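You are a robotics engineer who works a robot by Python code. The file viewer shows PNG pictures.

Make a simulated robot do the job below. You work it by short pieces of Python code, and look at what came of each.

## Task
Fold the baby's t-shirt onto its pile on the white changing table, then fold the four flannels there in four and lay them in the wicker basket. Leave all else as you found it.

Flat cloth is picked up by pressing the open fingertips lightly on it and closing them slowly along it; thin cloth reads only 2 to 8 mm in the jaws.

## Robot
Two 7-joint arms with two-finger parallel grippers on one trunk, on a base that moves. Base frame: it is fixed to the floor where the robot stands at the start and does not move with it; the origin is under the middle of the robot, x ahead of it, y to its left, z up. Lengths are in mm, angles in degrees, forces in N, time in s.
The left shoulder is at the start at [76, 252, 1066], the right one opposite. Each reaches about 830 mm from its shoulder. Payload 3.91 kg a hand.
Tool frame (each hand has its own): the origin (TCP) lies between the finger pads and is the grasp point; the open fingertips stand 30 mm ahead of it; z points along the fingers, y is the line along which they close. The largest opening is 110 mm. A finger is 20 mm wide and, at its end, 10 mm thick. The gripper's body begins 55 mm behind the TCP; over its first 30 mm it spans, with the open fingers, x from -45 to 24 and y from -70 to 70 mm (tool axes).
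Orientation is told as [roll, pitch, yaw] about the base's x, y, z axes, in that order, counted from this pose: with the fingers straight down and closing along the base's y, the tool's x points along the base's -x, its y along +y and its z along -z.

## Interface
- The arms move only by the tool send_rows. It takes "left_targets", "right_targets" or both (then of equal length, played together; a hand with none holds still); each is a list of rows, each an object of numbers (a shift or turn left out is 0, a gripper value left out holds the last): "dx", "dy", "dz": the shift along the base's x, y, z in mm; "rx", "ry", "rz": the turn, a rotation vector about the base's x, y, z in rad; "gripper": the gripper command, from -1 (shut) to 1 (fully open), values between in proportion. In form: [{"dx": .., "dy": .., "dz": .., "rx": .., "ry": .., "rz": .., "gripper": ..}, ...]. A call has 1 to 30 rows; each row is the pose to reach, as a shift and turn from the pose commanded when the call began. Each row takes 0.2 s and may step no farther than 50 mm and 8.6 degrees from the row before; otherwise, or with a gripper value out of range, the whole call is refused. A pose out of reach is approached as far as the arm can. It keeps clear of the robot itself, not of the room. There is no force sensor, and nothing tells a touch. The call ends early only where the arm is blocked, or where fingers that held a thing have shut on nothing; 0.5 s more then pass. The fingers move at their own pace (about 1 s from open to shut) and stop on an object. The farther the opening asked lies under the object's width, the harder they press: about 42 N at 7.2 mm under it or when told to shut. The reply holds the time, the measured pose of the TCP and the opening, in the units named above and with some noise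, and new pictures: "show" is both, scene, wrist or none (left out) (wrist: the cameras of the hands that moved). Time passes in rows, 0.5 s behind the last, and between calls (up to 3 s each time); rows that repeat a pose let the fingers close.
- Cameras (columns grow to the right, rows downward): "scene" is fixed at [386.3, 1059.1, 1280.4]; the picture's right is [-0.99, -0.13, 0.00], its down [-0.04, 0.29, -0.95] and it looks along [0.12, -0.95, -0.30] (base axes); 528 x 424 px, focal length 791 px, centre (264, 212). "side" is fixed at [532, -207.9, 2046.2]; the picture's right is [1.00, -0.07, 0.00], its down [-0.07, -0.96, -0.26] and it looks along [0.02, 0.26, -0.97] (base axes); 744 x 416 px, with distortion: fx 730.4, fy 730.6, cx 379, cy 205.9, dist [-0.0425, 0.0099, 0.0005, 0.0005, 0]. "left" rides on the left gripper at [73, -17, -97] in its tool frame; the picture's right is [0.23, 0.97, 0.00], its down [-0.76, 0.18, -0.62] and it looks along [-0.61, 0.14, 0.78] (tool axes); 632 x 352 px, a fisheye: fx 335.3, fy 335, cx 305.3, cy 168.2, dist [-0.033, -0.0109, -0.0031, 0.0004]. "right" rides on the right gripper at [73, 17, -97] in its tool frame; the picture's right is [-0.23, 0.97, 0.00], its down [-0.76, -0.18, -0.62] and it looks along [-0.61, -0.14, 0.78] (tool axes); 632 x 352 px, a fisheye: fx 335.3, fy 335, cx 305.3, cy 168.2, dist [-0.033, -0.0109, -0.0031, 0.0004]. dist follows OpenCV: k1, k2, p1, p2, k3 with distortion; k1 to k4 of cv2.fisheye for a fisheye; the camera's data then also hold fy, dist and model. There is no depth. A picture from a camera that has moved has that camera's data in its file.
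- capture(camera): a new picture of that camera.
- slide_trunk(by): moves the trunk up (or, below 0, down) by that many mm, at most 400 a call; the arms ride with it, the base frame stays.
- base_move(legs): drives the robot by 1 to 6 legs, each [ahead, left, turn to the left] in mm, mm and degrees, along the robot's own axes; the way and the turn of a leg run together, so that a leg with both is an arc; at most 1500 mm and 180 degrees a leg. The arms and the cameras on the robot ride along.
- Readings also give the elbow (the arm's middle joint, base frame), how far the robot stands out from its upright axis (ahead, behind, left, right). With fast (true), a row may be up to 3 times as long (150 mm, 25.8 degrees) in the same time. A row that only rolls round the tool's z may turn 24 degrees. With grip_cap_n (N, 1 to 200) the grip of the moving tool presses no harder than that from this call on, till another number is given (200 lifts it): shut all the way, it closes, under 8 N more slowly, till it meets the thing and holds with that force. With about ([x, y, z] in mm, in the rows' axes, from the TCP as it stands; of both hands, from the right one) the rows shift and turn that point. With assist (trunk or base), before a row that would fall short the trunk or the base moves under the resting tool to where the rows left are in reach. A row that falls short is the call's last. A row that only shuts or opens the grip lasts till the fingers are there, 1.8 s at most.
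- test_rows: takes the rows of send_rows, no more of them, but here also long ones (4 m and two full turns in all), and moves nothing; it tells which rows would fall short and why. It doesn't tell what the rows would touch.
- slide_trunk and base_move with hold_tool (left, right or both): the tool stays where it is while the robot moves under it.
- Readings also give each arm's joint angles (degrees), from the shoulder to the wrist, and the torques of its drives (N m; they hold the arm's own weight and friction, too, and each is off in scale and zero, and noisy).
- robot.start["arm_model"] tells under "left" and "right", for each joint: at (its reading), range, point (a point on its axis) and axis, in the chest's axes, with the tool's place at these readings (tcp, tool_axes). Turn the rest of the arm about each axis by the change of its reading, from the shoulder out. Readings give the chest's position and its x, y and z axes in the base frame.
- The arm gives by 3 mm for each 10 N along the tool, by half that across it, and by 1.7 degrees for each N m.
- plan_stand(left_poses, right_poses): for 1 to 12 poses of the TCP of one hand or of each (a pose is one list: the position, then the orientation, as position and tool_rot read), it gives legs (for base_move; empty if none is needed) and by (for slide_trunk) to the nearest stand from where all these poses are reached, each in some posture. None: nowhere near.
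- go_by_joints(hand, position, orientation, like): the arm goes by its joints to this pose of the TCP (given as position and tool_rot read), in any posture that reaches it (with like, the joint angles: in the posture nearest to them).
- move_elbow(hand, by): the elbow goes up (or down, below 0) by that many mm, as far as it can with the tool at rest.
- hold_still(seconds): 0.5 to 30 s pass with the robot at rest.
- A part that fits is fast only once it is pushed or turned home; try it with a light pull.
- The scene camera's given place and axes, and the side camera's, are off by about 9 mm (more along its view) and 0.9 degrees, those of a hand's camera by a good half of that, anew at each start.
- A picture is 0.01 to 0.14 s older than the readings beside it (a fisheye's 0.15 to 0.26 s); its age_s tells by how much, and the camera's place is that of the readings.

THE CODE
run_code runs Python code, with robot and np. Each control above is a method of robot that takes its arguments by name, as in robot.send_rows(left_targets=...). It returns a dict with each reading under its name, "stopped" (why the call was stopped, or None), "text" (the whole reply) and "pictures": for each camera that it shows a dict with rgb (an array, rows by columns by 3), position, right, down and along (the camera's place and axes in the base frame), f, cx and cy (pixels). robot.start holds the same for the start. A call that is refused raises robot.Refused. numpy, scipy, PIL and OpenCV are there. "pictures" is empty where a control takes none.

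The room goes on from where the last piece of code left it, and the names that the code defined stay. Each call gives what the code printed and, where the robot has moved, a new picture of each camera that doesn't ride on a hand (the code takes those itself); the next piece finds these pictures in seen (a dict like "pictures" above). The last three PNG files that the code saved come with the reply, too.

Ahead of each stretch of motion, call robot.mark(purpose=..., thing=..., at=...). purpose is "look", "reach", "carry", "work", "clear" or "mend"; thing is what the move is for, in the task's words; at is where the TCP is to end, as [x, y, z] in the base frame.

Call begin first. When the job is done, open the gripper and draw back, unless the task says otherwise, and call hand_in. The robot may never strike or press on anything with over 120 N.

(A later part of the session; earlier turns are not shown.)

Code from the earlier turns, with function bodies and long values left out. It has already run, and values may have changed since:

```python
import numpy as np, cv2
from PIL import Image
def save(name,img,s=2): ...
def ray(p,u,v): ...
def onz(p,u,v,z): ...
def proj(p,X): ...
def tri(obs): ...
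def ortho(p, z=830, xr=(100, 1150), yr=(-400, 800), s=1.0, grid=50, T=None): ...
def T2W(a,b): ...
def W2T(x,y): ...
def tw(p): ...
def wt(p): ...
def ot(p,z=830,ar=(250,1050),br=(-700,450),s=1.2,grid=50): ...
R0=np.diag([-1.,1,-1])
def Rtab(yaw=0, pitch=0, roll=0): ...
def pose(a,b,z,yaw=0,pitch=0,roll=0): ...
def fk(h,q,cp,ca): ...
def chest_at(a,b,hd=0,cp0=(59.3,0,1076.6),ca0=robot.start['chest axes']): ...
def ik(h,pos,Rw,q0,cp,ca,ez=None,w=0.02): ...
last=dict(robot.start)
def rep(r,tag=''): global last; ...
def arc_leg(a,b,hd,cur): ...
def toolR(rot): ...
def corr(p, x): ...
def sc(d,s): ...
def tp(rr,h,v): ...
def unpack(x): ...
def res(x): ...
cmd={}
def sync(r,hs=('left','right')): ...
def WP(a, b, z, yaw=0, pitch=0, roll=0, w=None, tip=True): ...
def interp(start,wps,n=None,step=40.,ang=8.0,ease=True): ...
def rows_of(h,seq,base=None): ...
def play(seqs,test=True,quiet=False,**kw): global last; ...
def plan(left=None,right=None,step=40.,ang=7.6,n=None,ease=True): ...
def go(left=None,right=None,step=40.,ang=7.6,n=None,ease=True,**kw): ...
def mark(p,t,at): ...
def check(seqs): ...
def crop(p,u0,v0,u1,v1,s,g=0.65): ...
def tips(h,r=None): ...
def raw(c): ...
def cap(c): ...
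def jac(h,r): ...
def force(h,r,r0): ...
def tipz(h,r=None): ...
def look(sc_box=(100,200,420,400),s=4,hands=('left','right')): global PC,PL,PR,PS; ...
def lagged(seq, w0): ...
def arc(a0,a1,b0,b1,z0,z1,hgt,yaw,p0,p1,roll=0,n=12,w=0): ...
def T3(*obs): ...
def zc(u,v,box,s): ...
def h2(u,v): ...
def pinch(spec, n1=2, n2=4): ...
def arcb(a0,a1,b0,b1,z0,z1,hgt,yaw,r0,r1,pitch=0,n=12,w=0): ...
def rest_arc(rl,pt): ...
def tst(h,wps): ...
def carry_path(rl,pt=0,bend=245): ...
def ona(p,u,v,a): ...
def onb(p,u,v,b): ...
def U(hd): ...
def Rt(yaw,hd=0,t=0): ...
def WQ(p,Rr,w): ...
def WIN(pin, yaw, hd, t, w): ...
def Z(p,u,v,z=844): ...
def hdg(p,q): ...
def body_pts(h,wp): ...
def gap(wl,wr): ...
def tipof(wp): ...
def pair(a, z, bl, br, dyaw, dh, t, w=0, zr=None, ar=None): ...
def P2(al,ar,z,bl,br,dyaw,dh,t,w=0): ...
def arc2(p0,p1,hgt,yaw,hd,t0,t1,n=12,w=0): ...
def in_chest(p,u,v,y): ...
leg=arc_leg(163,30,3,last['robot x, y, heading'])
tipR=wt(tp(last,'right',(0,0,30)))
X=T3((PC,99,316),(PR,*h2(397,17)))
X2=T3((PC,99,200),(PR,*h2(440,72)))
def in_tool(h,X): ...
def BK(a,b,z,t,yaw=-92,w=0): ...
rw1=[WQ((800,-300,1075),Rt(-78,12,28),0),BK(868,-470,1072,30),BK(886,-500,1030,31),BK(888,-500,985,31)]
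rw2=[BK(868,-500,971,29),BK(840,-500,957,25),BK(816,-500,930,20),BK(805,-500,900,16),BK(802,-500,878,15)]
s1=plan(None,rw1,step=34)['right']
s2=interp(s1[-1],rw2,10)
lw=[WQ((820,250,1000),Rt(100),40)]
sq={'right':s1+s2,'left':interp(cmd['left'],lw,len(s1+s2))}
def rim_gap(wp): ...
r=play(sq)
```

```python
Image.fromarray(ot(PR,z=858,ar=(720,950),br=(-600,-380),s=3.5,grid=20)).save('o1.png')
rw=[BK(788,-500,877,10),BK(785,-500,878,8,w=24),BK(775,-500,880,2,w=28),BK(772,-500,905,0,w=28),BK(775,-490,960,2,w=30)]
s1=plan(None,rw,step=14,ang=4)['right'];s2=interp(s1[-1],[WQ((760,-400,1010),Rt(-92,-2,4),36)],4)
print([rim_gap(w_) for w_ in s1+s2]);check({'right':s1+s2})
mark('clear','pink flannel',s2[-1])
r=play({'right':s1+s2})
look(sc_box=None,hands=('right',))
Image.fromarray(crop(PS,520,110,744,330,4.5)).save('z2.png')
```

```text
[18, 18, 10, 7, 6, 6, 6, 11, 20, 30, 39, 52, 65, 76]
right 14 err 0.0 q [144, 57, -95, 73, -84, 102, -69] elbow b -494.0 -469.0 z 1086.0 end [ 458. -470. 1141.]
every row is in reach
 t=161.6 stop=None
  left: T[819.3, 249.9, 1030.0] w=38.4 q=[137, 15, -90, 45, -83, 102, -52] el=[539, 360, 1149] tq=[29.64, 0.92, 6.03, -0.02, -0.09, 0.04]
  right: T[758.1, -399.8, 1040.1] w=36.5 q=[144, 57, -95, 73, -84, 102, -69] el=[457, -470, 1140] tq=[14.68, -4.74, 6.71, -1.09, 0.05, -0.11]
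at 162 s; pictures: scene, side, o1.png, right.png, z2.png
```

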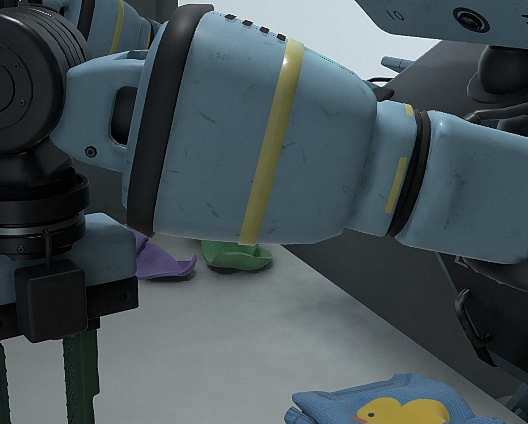

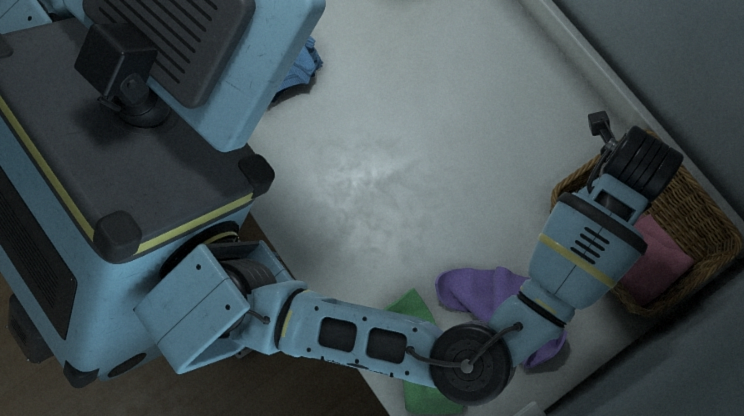

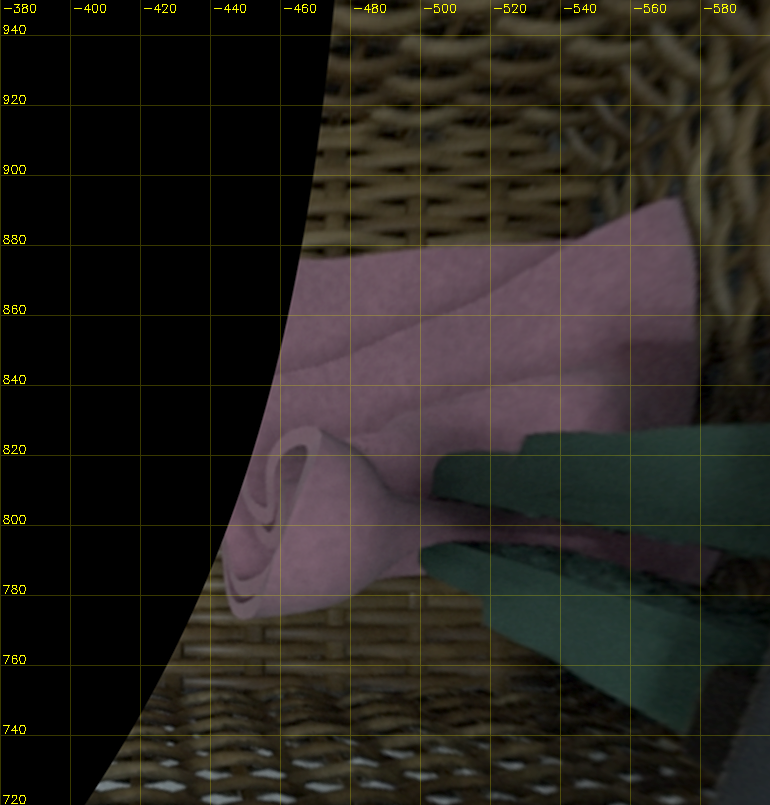

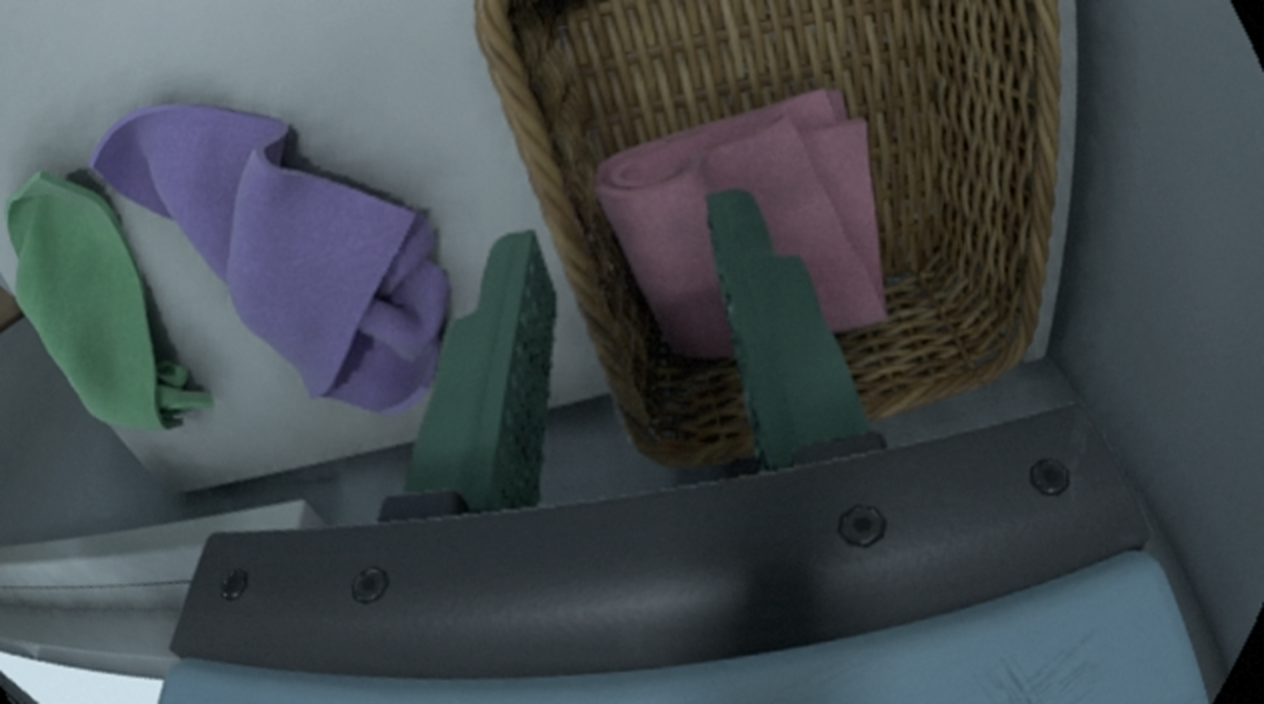

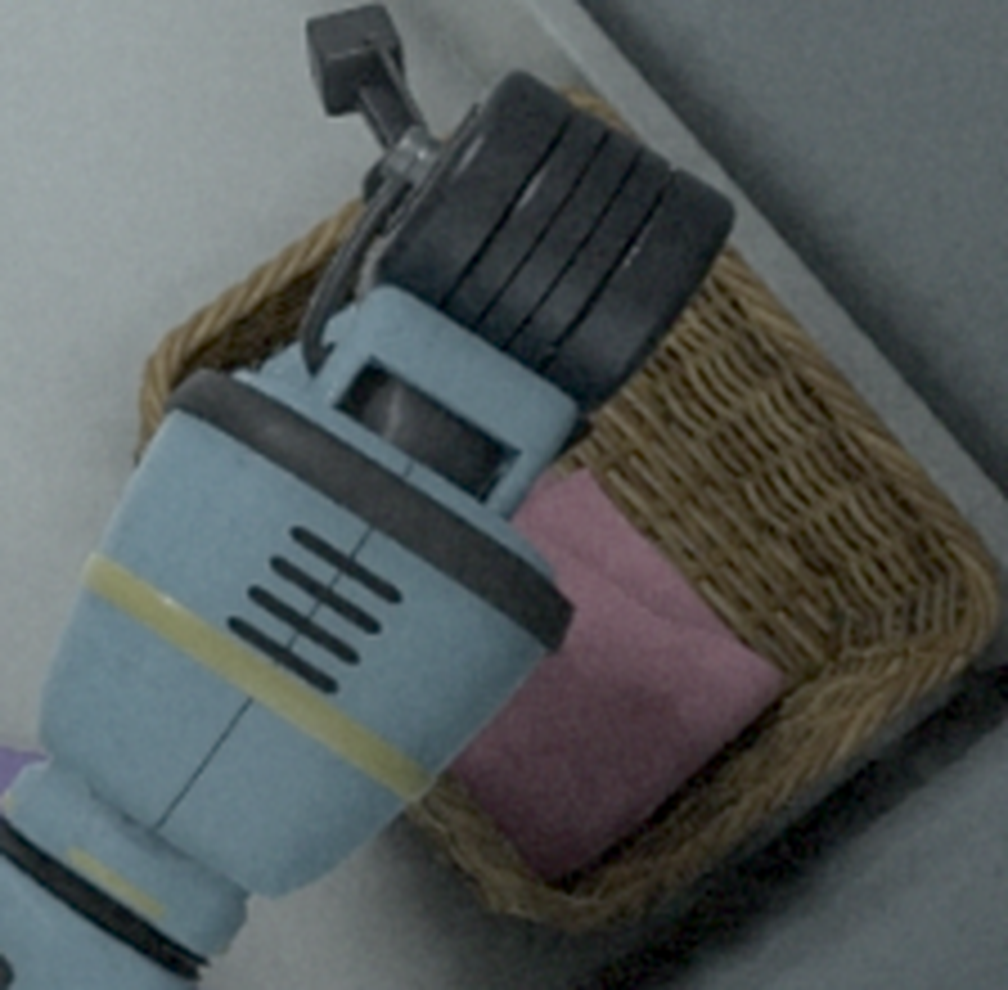

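```python
Image.fromarray(crop(PR,285,30,460,190,6.5,0.55)).save('z1.png')
Image.fromarray(np.hstack([ot(PR,z=866,ar=(720,930),br=(-590,-400),s=3.5,grid=20),ot(PS,z=866,ar=(720,930),br=(-590,-400),s=3.5,grid=20)])).save('o1.png')
PRbask1=PR;PLyel=PL
Image.fromarray(crop(PL,0,0,632,352,2,0.8)).save('left.png')
```

```text
at 162 s; pictures: z1.png, o1.png, left.png
```

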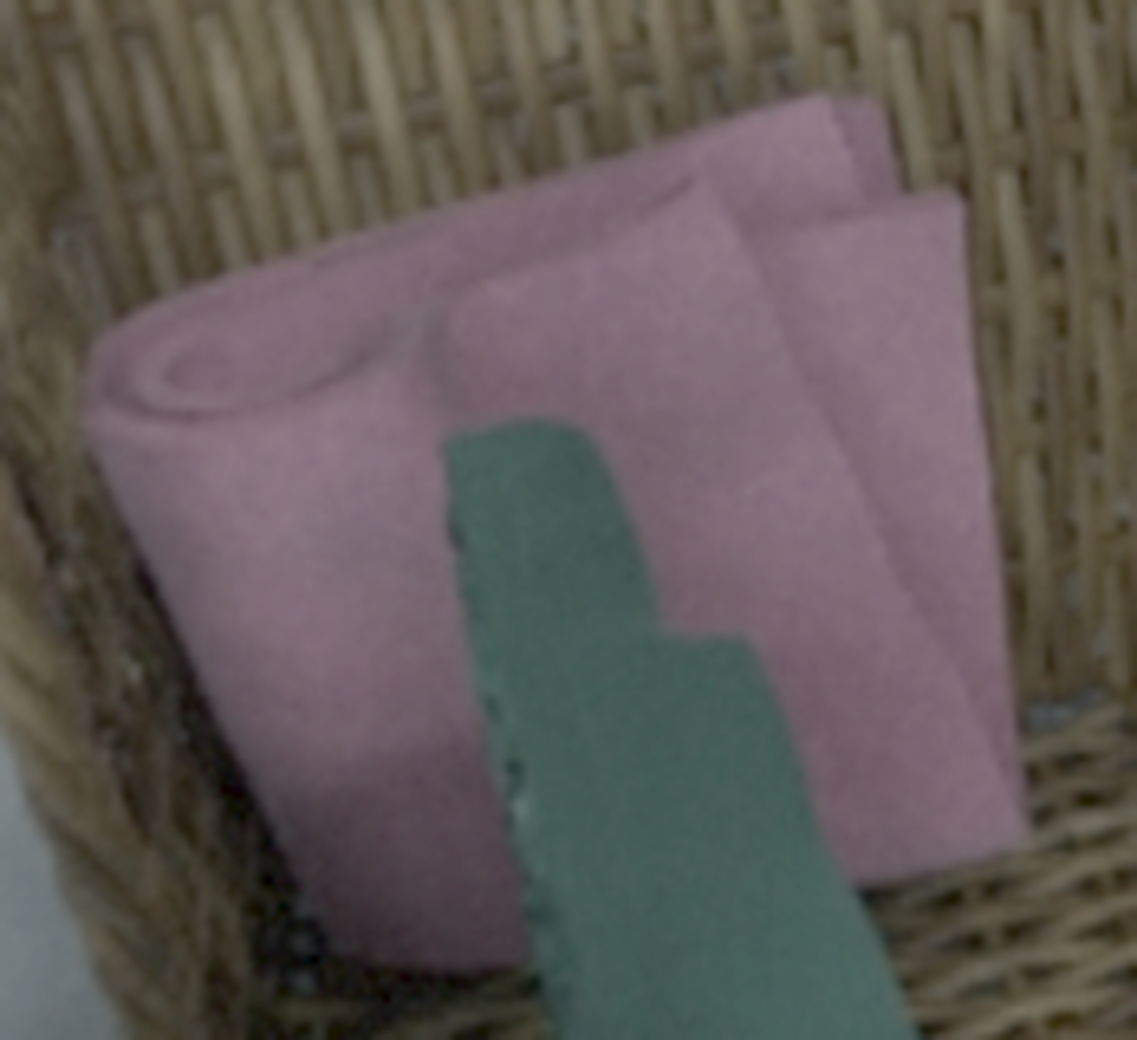

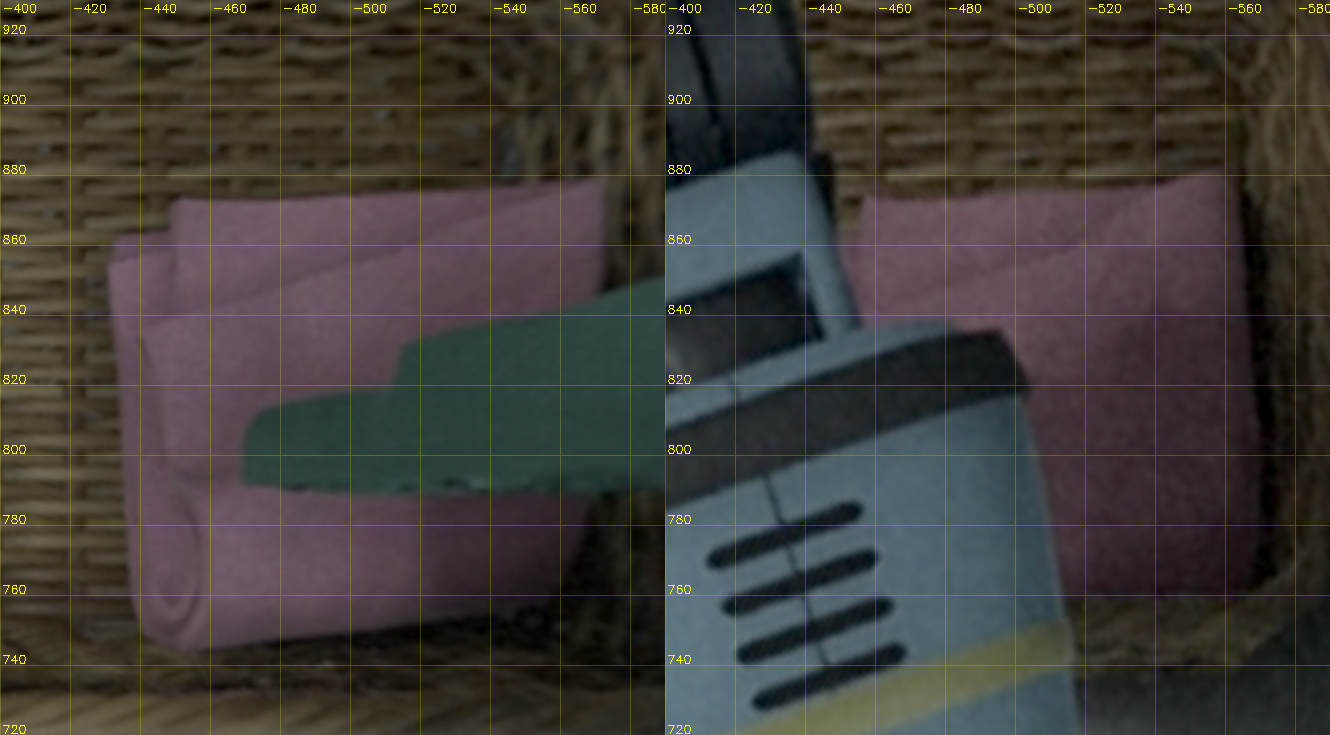

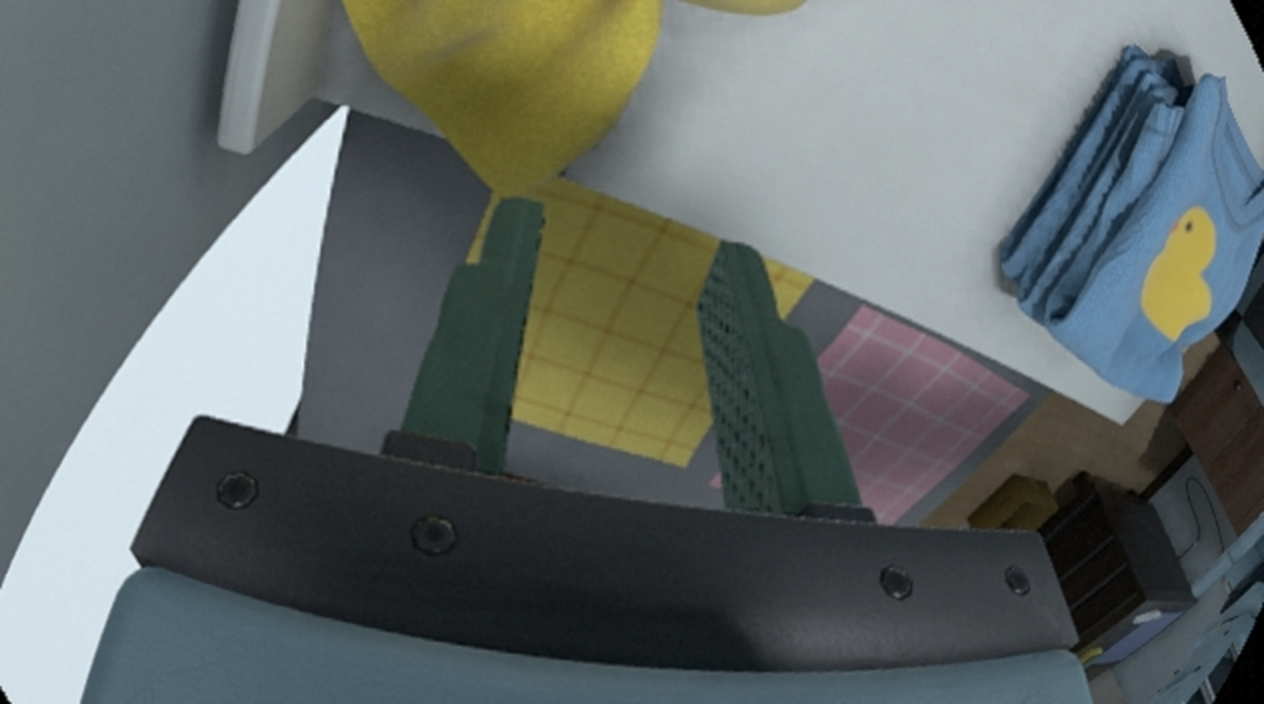

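```python
def touch(h,f,z0,zmin,dz=2.5,thr=0.7):
    z=z0
    while True:
        wp=f(z);want=tipof(wp)[2]
        r=play({h:interp(cmd[h],[wp],1)},quiet=True);d=tipz(h)-want
        print('z',z,'deflection',round(d,2))
        if d>thr or z<=zmin: return z,d
        z-=dz
f=lambda z: BK(822,-457,z,10)
rw=[BK(810,-450,935,8,w=6),BK(822,-457,872,10)]
sq=plan(None,rw,step=28);check(sq);print([rim_gap(w_) for w_ in sq['right']])
mark('mend','pink flannel',rw[-1])
r=play(sq);print(tipz('right'))
zt,d=touch('right',f,869,858)
look(sc_box=None,hands=('right',))
```

```text
right 6 err 0.0 q [129, 56, -98, 60, -87, 80, -81] elbow b -467.0 -463.0 z 1086.0 end [ 475. -465. 1086.]
every row is in reach
[62, 52, 51, 57, 38, 13]
 t=163.4 stop=None
  left: T[819.1, 250.3, 1030.0] w=38.4 q=[137, 15, -90, 45, -83, 102, -52] el=[539, 361, 1149] tq=[29.43, -0.25, 6.4, -0.67, -0.03, -0.02]
  right: T[816.4, -456.5, 901.4] w=0.0 q=[129, 56, -98, 60, -87, 80, -81] el=[475, -465, 1087] tq=[16.71, -0.9, 6.33, 0.19, -0.05, -0.27]
871.8467652275646
z 869 deflection 0.15
z 866.5 deflection 0.55
z 864.0 deflection 0.45
z 861.5 deflection 1.36
at 165 s; pictures: scene, side, right.png
```

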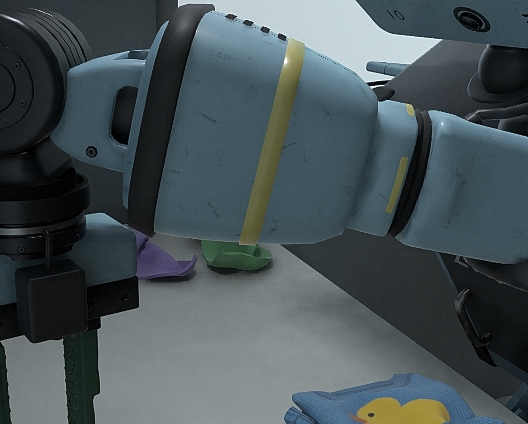

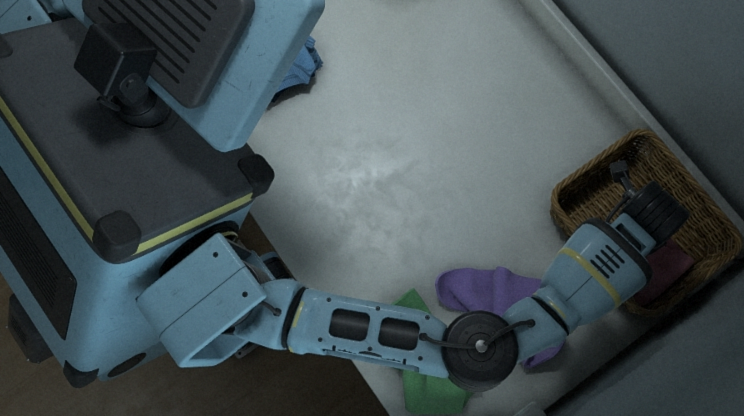

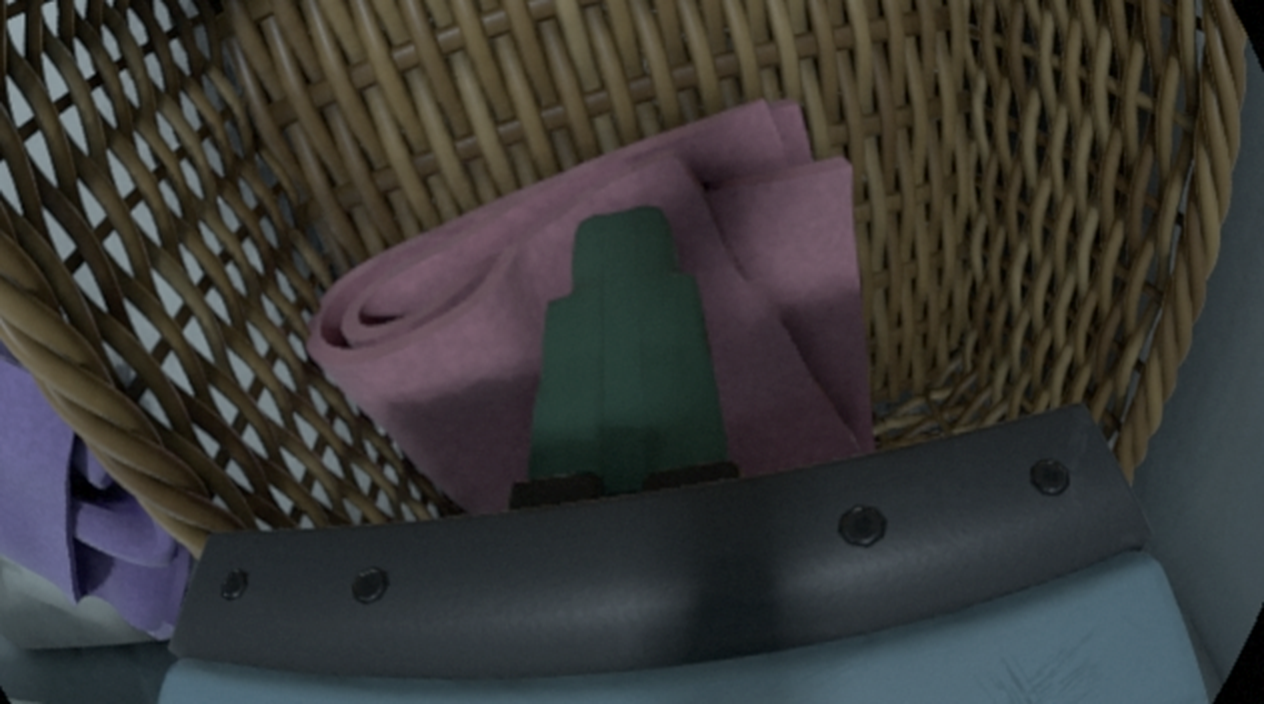

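```python
r=go(None,[BK(849,-455,862.3,10)],n=4)
look(sc_box=None,hands=('right',))
```

```text
t=166.5 stop=None
  left: T[819.1, 250.4, 1030.0] w=38.4 q=[137, 15, -90, 45, -83, 102, -52] el=[540, 360, 1149] tq=[29.45, 0.19, 6.54, -0.78, -0.13, -0.05]
  right: T[842.9, -454.5, 892.6] w=0.0 q=[127, 49, -97, 49, -86, 80, -85] el=[502, -438, 1081] tq=[16.64, -1.25, 4.53, -0.23, -0.03, -0.38]
at 167 s; pictures: scene, side, right.png
```

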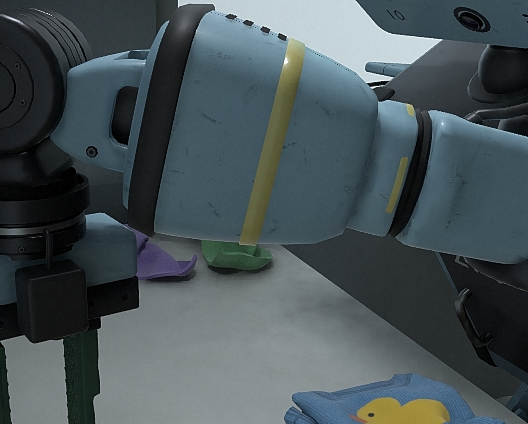

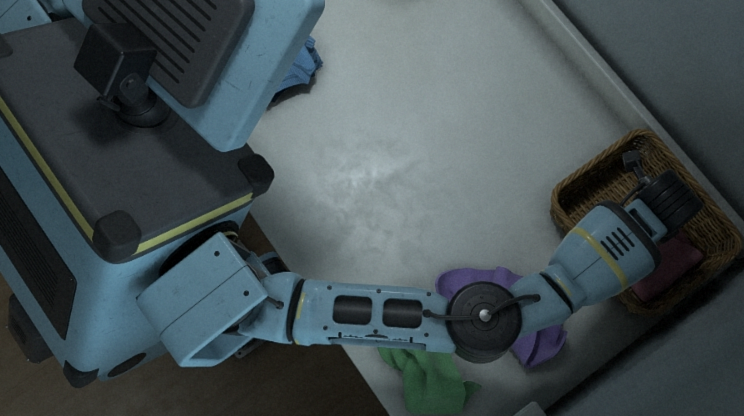

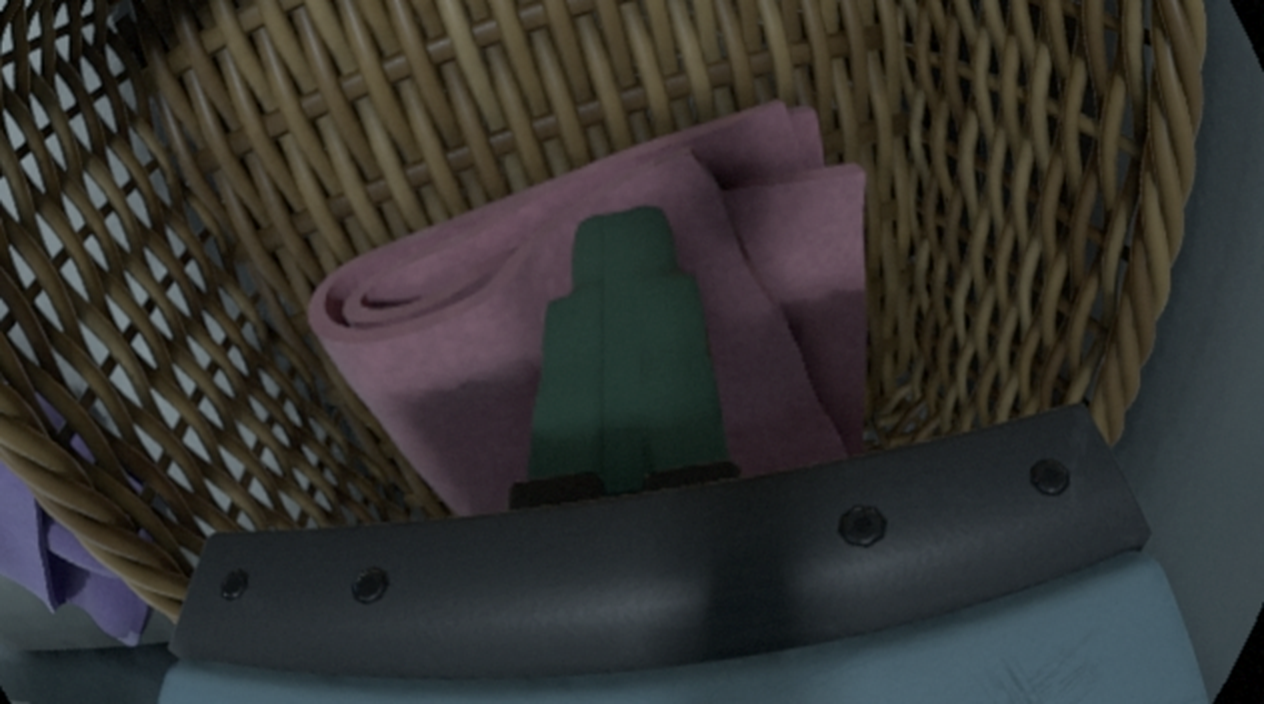

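```python
def WNEAR(a,b,z,t,w): # near finger's inner tip edge at (a,b,z)
    return WQ((a+w/2*np.cos(np.radians(t)),b,z+w/2*np.sin(np.radians(t))),Rt(-92,-2,t),w)
rw=[BK(846,-455,884,8),BK(805,-457,888,3),WNEAR(797,-458,863.5,1.5,0)]
sq=plan(None,rw,step=20,ang=4);check(sq);print([rim_gap(w_) for w_ in sq['right']])
r=play(sq);print(tipz('right'))
P0=cap('right');Image.fromarray(crop(P0,100,10,500,260,3,0.55)).save('z1.png')
```

```text
right 5 err 0.0 q [128, 54, -99, 57, -85, 88, -82] elbow b -458.0 -432.0 z 1086.0 end [ 483. -458. 1086.]
every row is in reach
[37, 39, 36, 33, 15]
 t=168.2 stop=None
  left: T[819.1, 250.3, 1030.0] w=38.4 q=[137, 15, -90, 45, -83, 102, -52] el=[539, 361, 1149] tq=[29.37, 0.47, 6.08, -1.05, -0.07, 0.05]
  right: T[795.9, -457.2, 895.7] w=0.0 q=[128, 54, -98, 57, -86, 88, -82] el=[482, -459, 1085] tq=[14.32, -1.27, 5.0, -0.53, 0.05, 0.1]
865.710325927677
at 168 s; pictures: scene, side, z1.png
```

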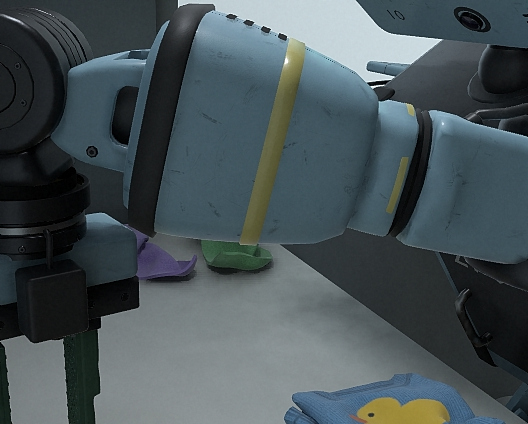

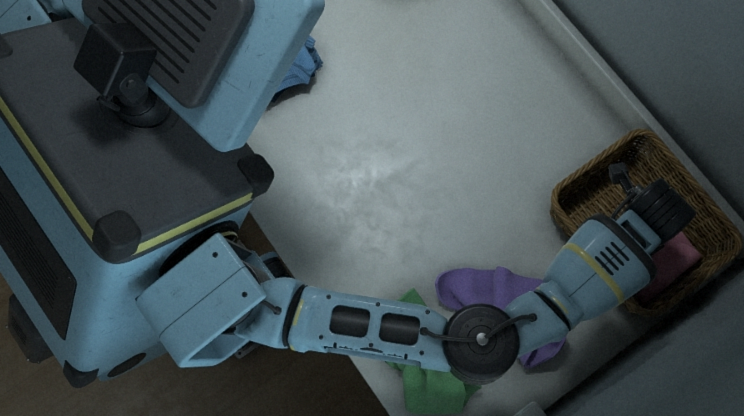

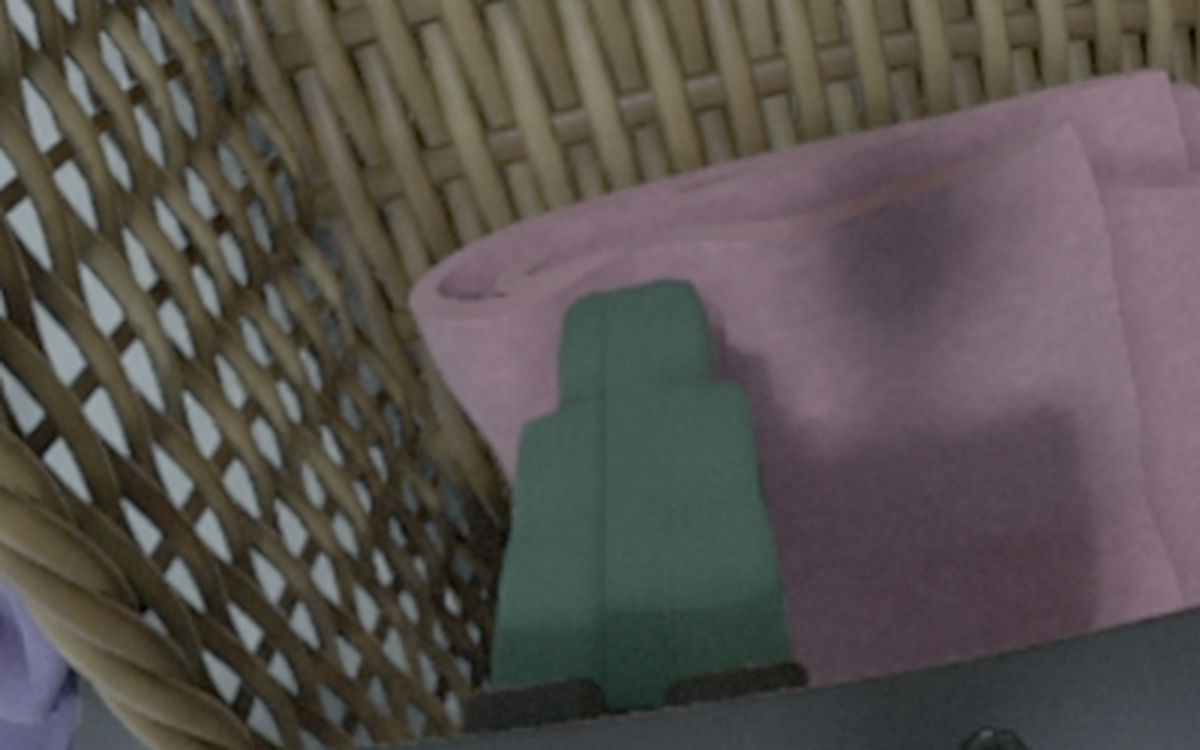

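```python
import inspect
print(cmd)
look()
```

```text
{'left': [array([ 820.,  250., 1030.]), Rotation.from_matrix(array([[-6.62620048e-01, -7.48955721e-01,  2.86767332e-19],
                            [ 7.48955721e-01, -6.62620048e-01,  1.08646423e-19],
                            [ 1.08646423e-19,  2.86767332e-19,  1.00000000e+00]])), 40.0], 'right': [array([ 796.21516994, -457.97259313,  893.48971975]), Rotation.from_matrix(array([[ 4.92423560e-01,  8.70057447e-01, -2.27832561e-02],
                            [-8.70355696e-01,  4.92254819e-01, -1.28901461e-02],
                            [ 8.67361738e-18,  2.61769483e-02,  9.99657325e-01]])), 0.0]}
at 168 s; pictures: left.png, right.png, z1.png
```

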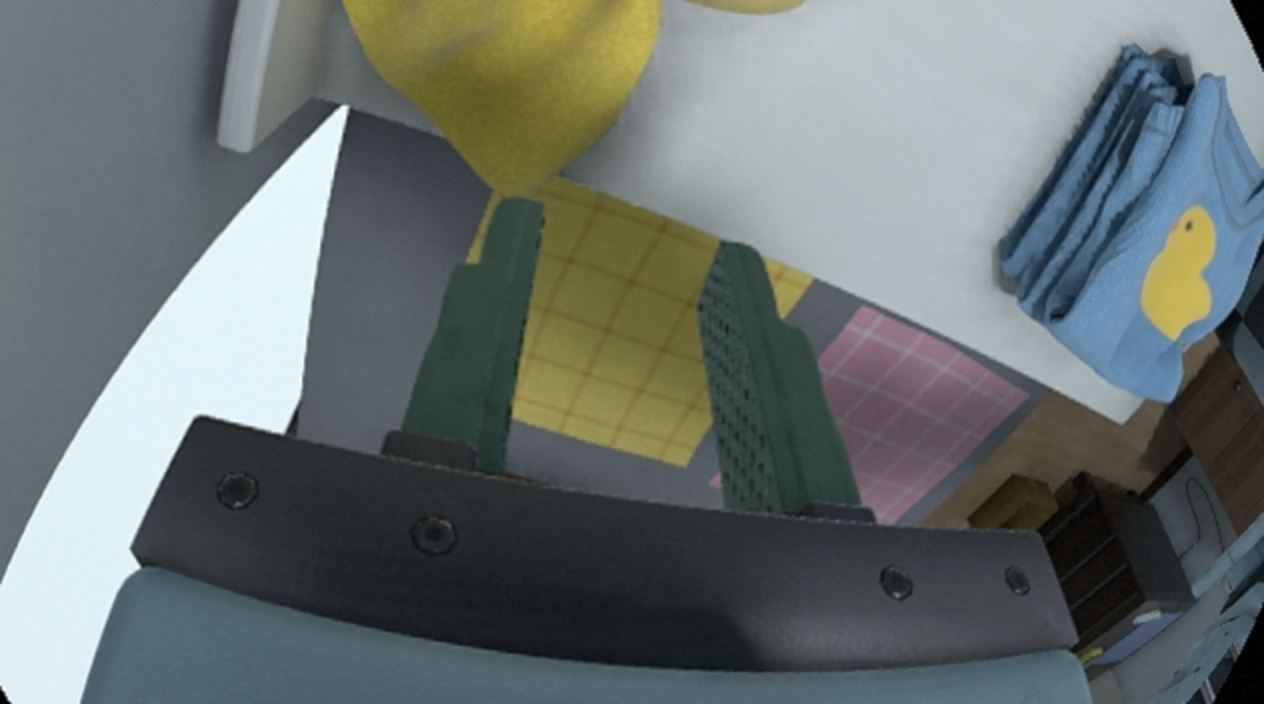

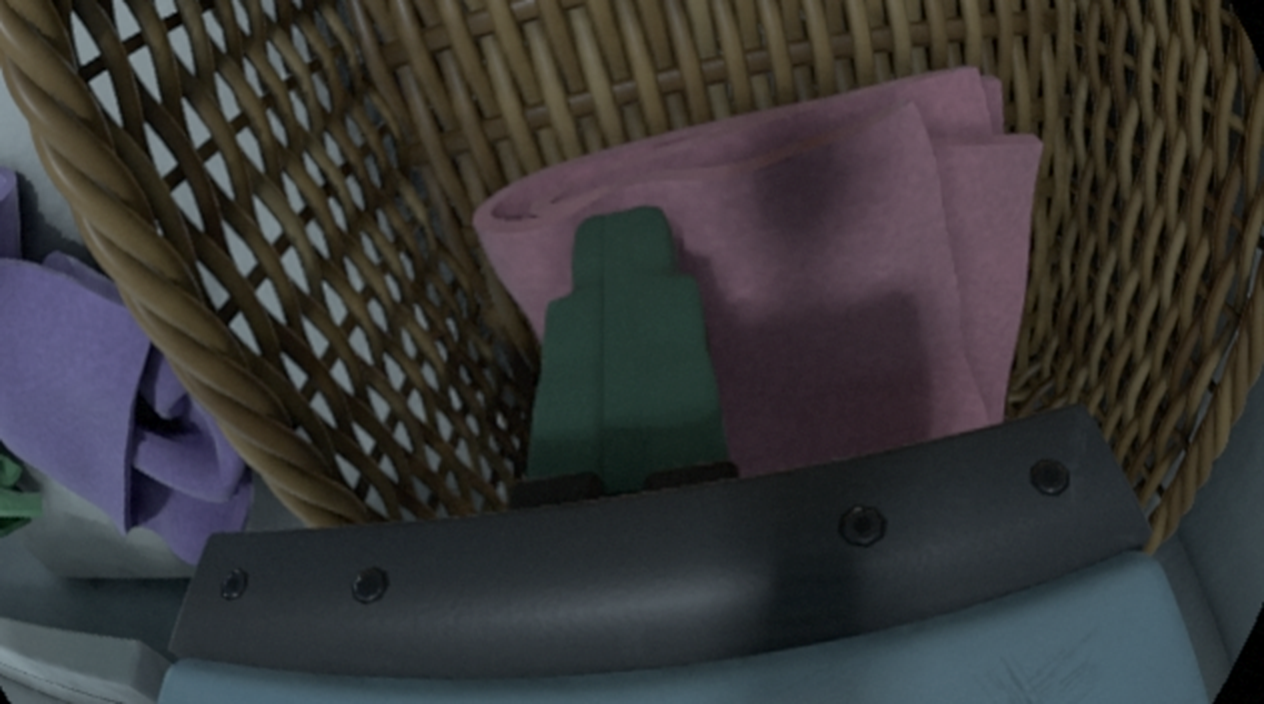

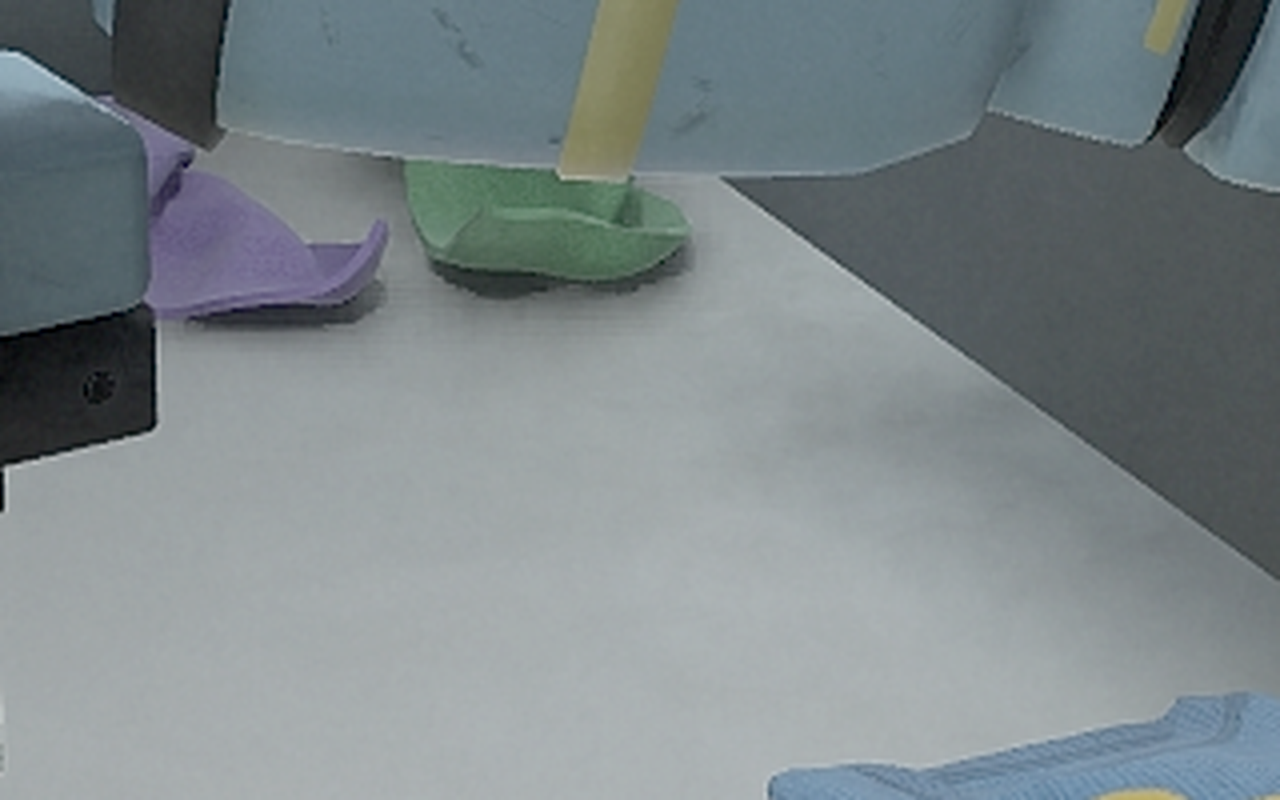

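```python
print(tipof(cmd['right']))
wq=WNEAR(797,-458,863.5,1.5,50); print(wq[0],tipof(wq),rim_gap(wq))
mark('work','pink flannel',wq)
r=play({'right':lagged(interp(cmd['right'],[wq],6,ease=False),0)})
look(hands=('right',))
```

```text
[ 797.  -458.   863.5]
[ 821.20660306 -457.97259313  894.14414346] [ 821.99143312 -458.          864.15442371] 22
 t=169.9 stop=None
  left: T[819.2, 250.3, 1030.2] w=38.4 q=[137, 15, -90, 45, -83, 102, -52] el=[539, 361, 1149] tq=[28.95, 0.22, 6.67, -0.52, 0.0, -0.01]
  right: T[820.8, -457.4, 894.7] w=50.2 q=[127, 48, -97, 45, -85, 88, -87] el=[509, -431, 1083] tq=[17.21, -1.21, 4.58, -0.65, -0.03, -0.28]
at 170 s; pictures: scene, side, right.png, z1.png
```

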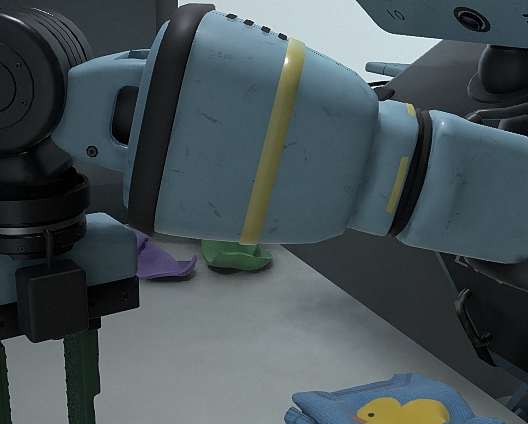

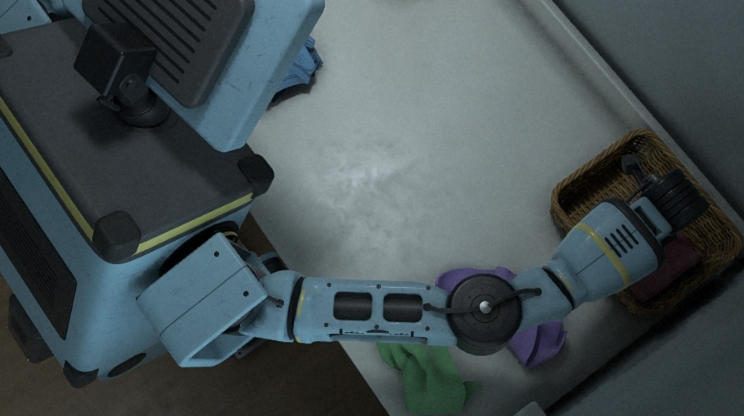

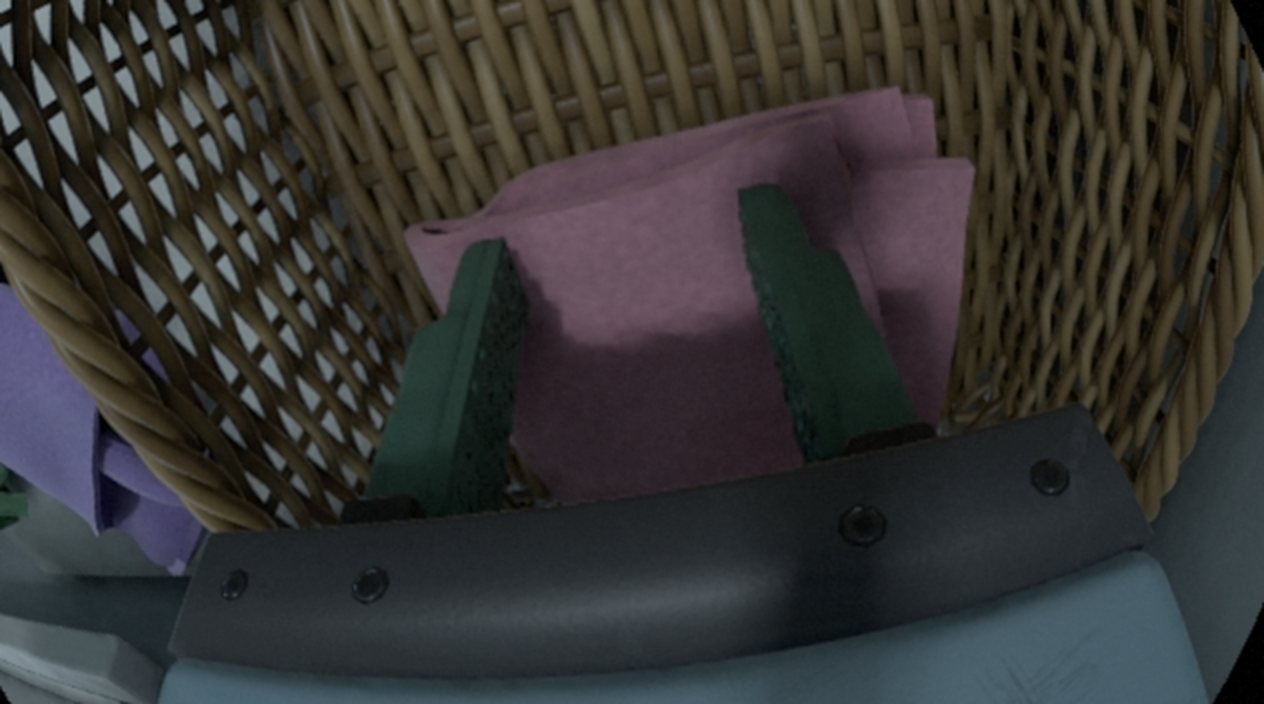

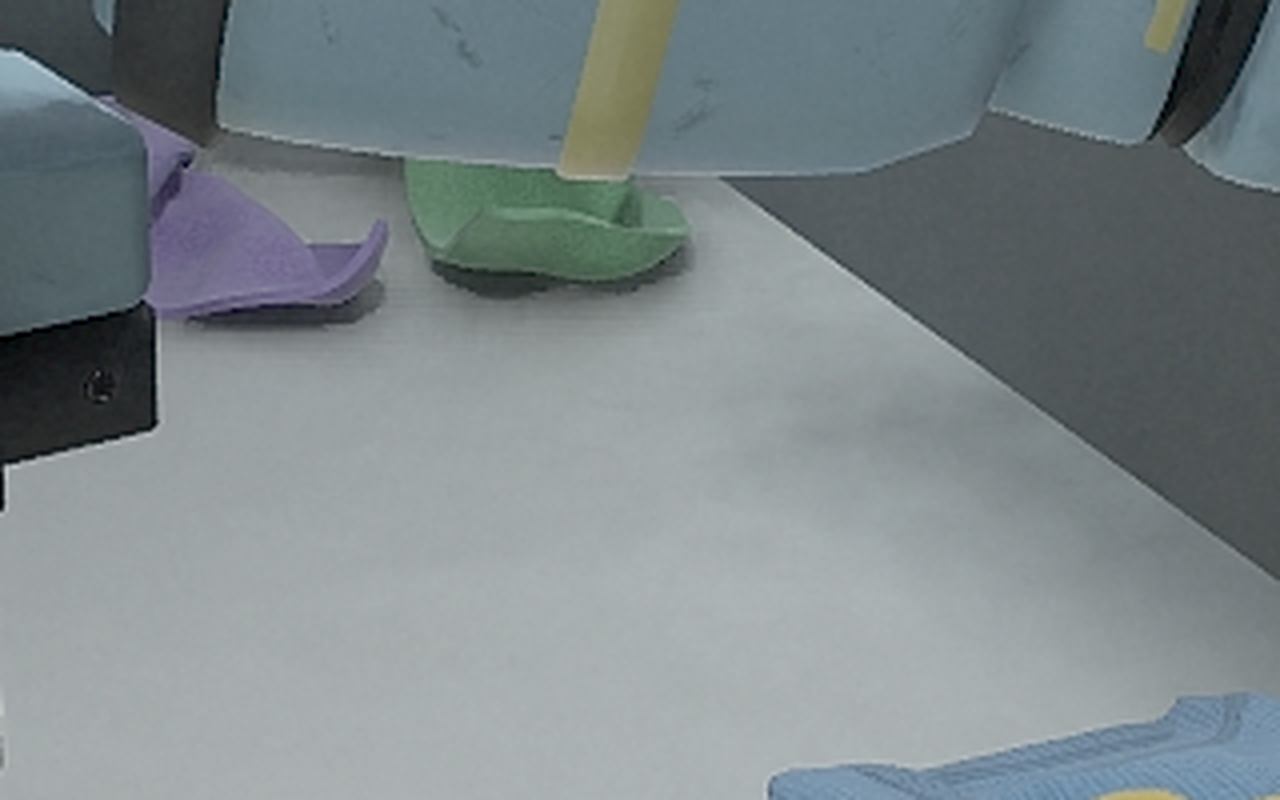

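```python
from PIL import Image
def sv(im,name):
    (im if isinstance(im,Image.Image) else Image.fromarray(im)).save(name)
im=ot(PRbask1,850,(330,730),(-620,-280),2.5,50); print(type(im))
sv(im,'z1.png')
sv(crop(PRbask1,0,0,632,352,2),'z2.png')
sv(ot(PLyel,850,(700,1000),(60,360),2.5,50),'z3.png')
```

```text
<class 'numpy.ndarray'>
at 170 s; pictures: z1.png, z2.png, z3.png
```

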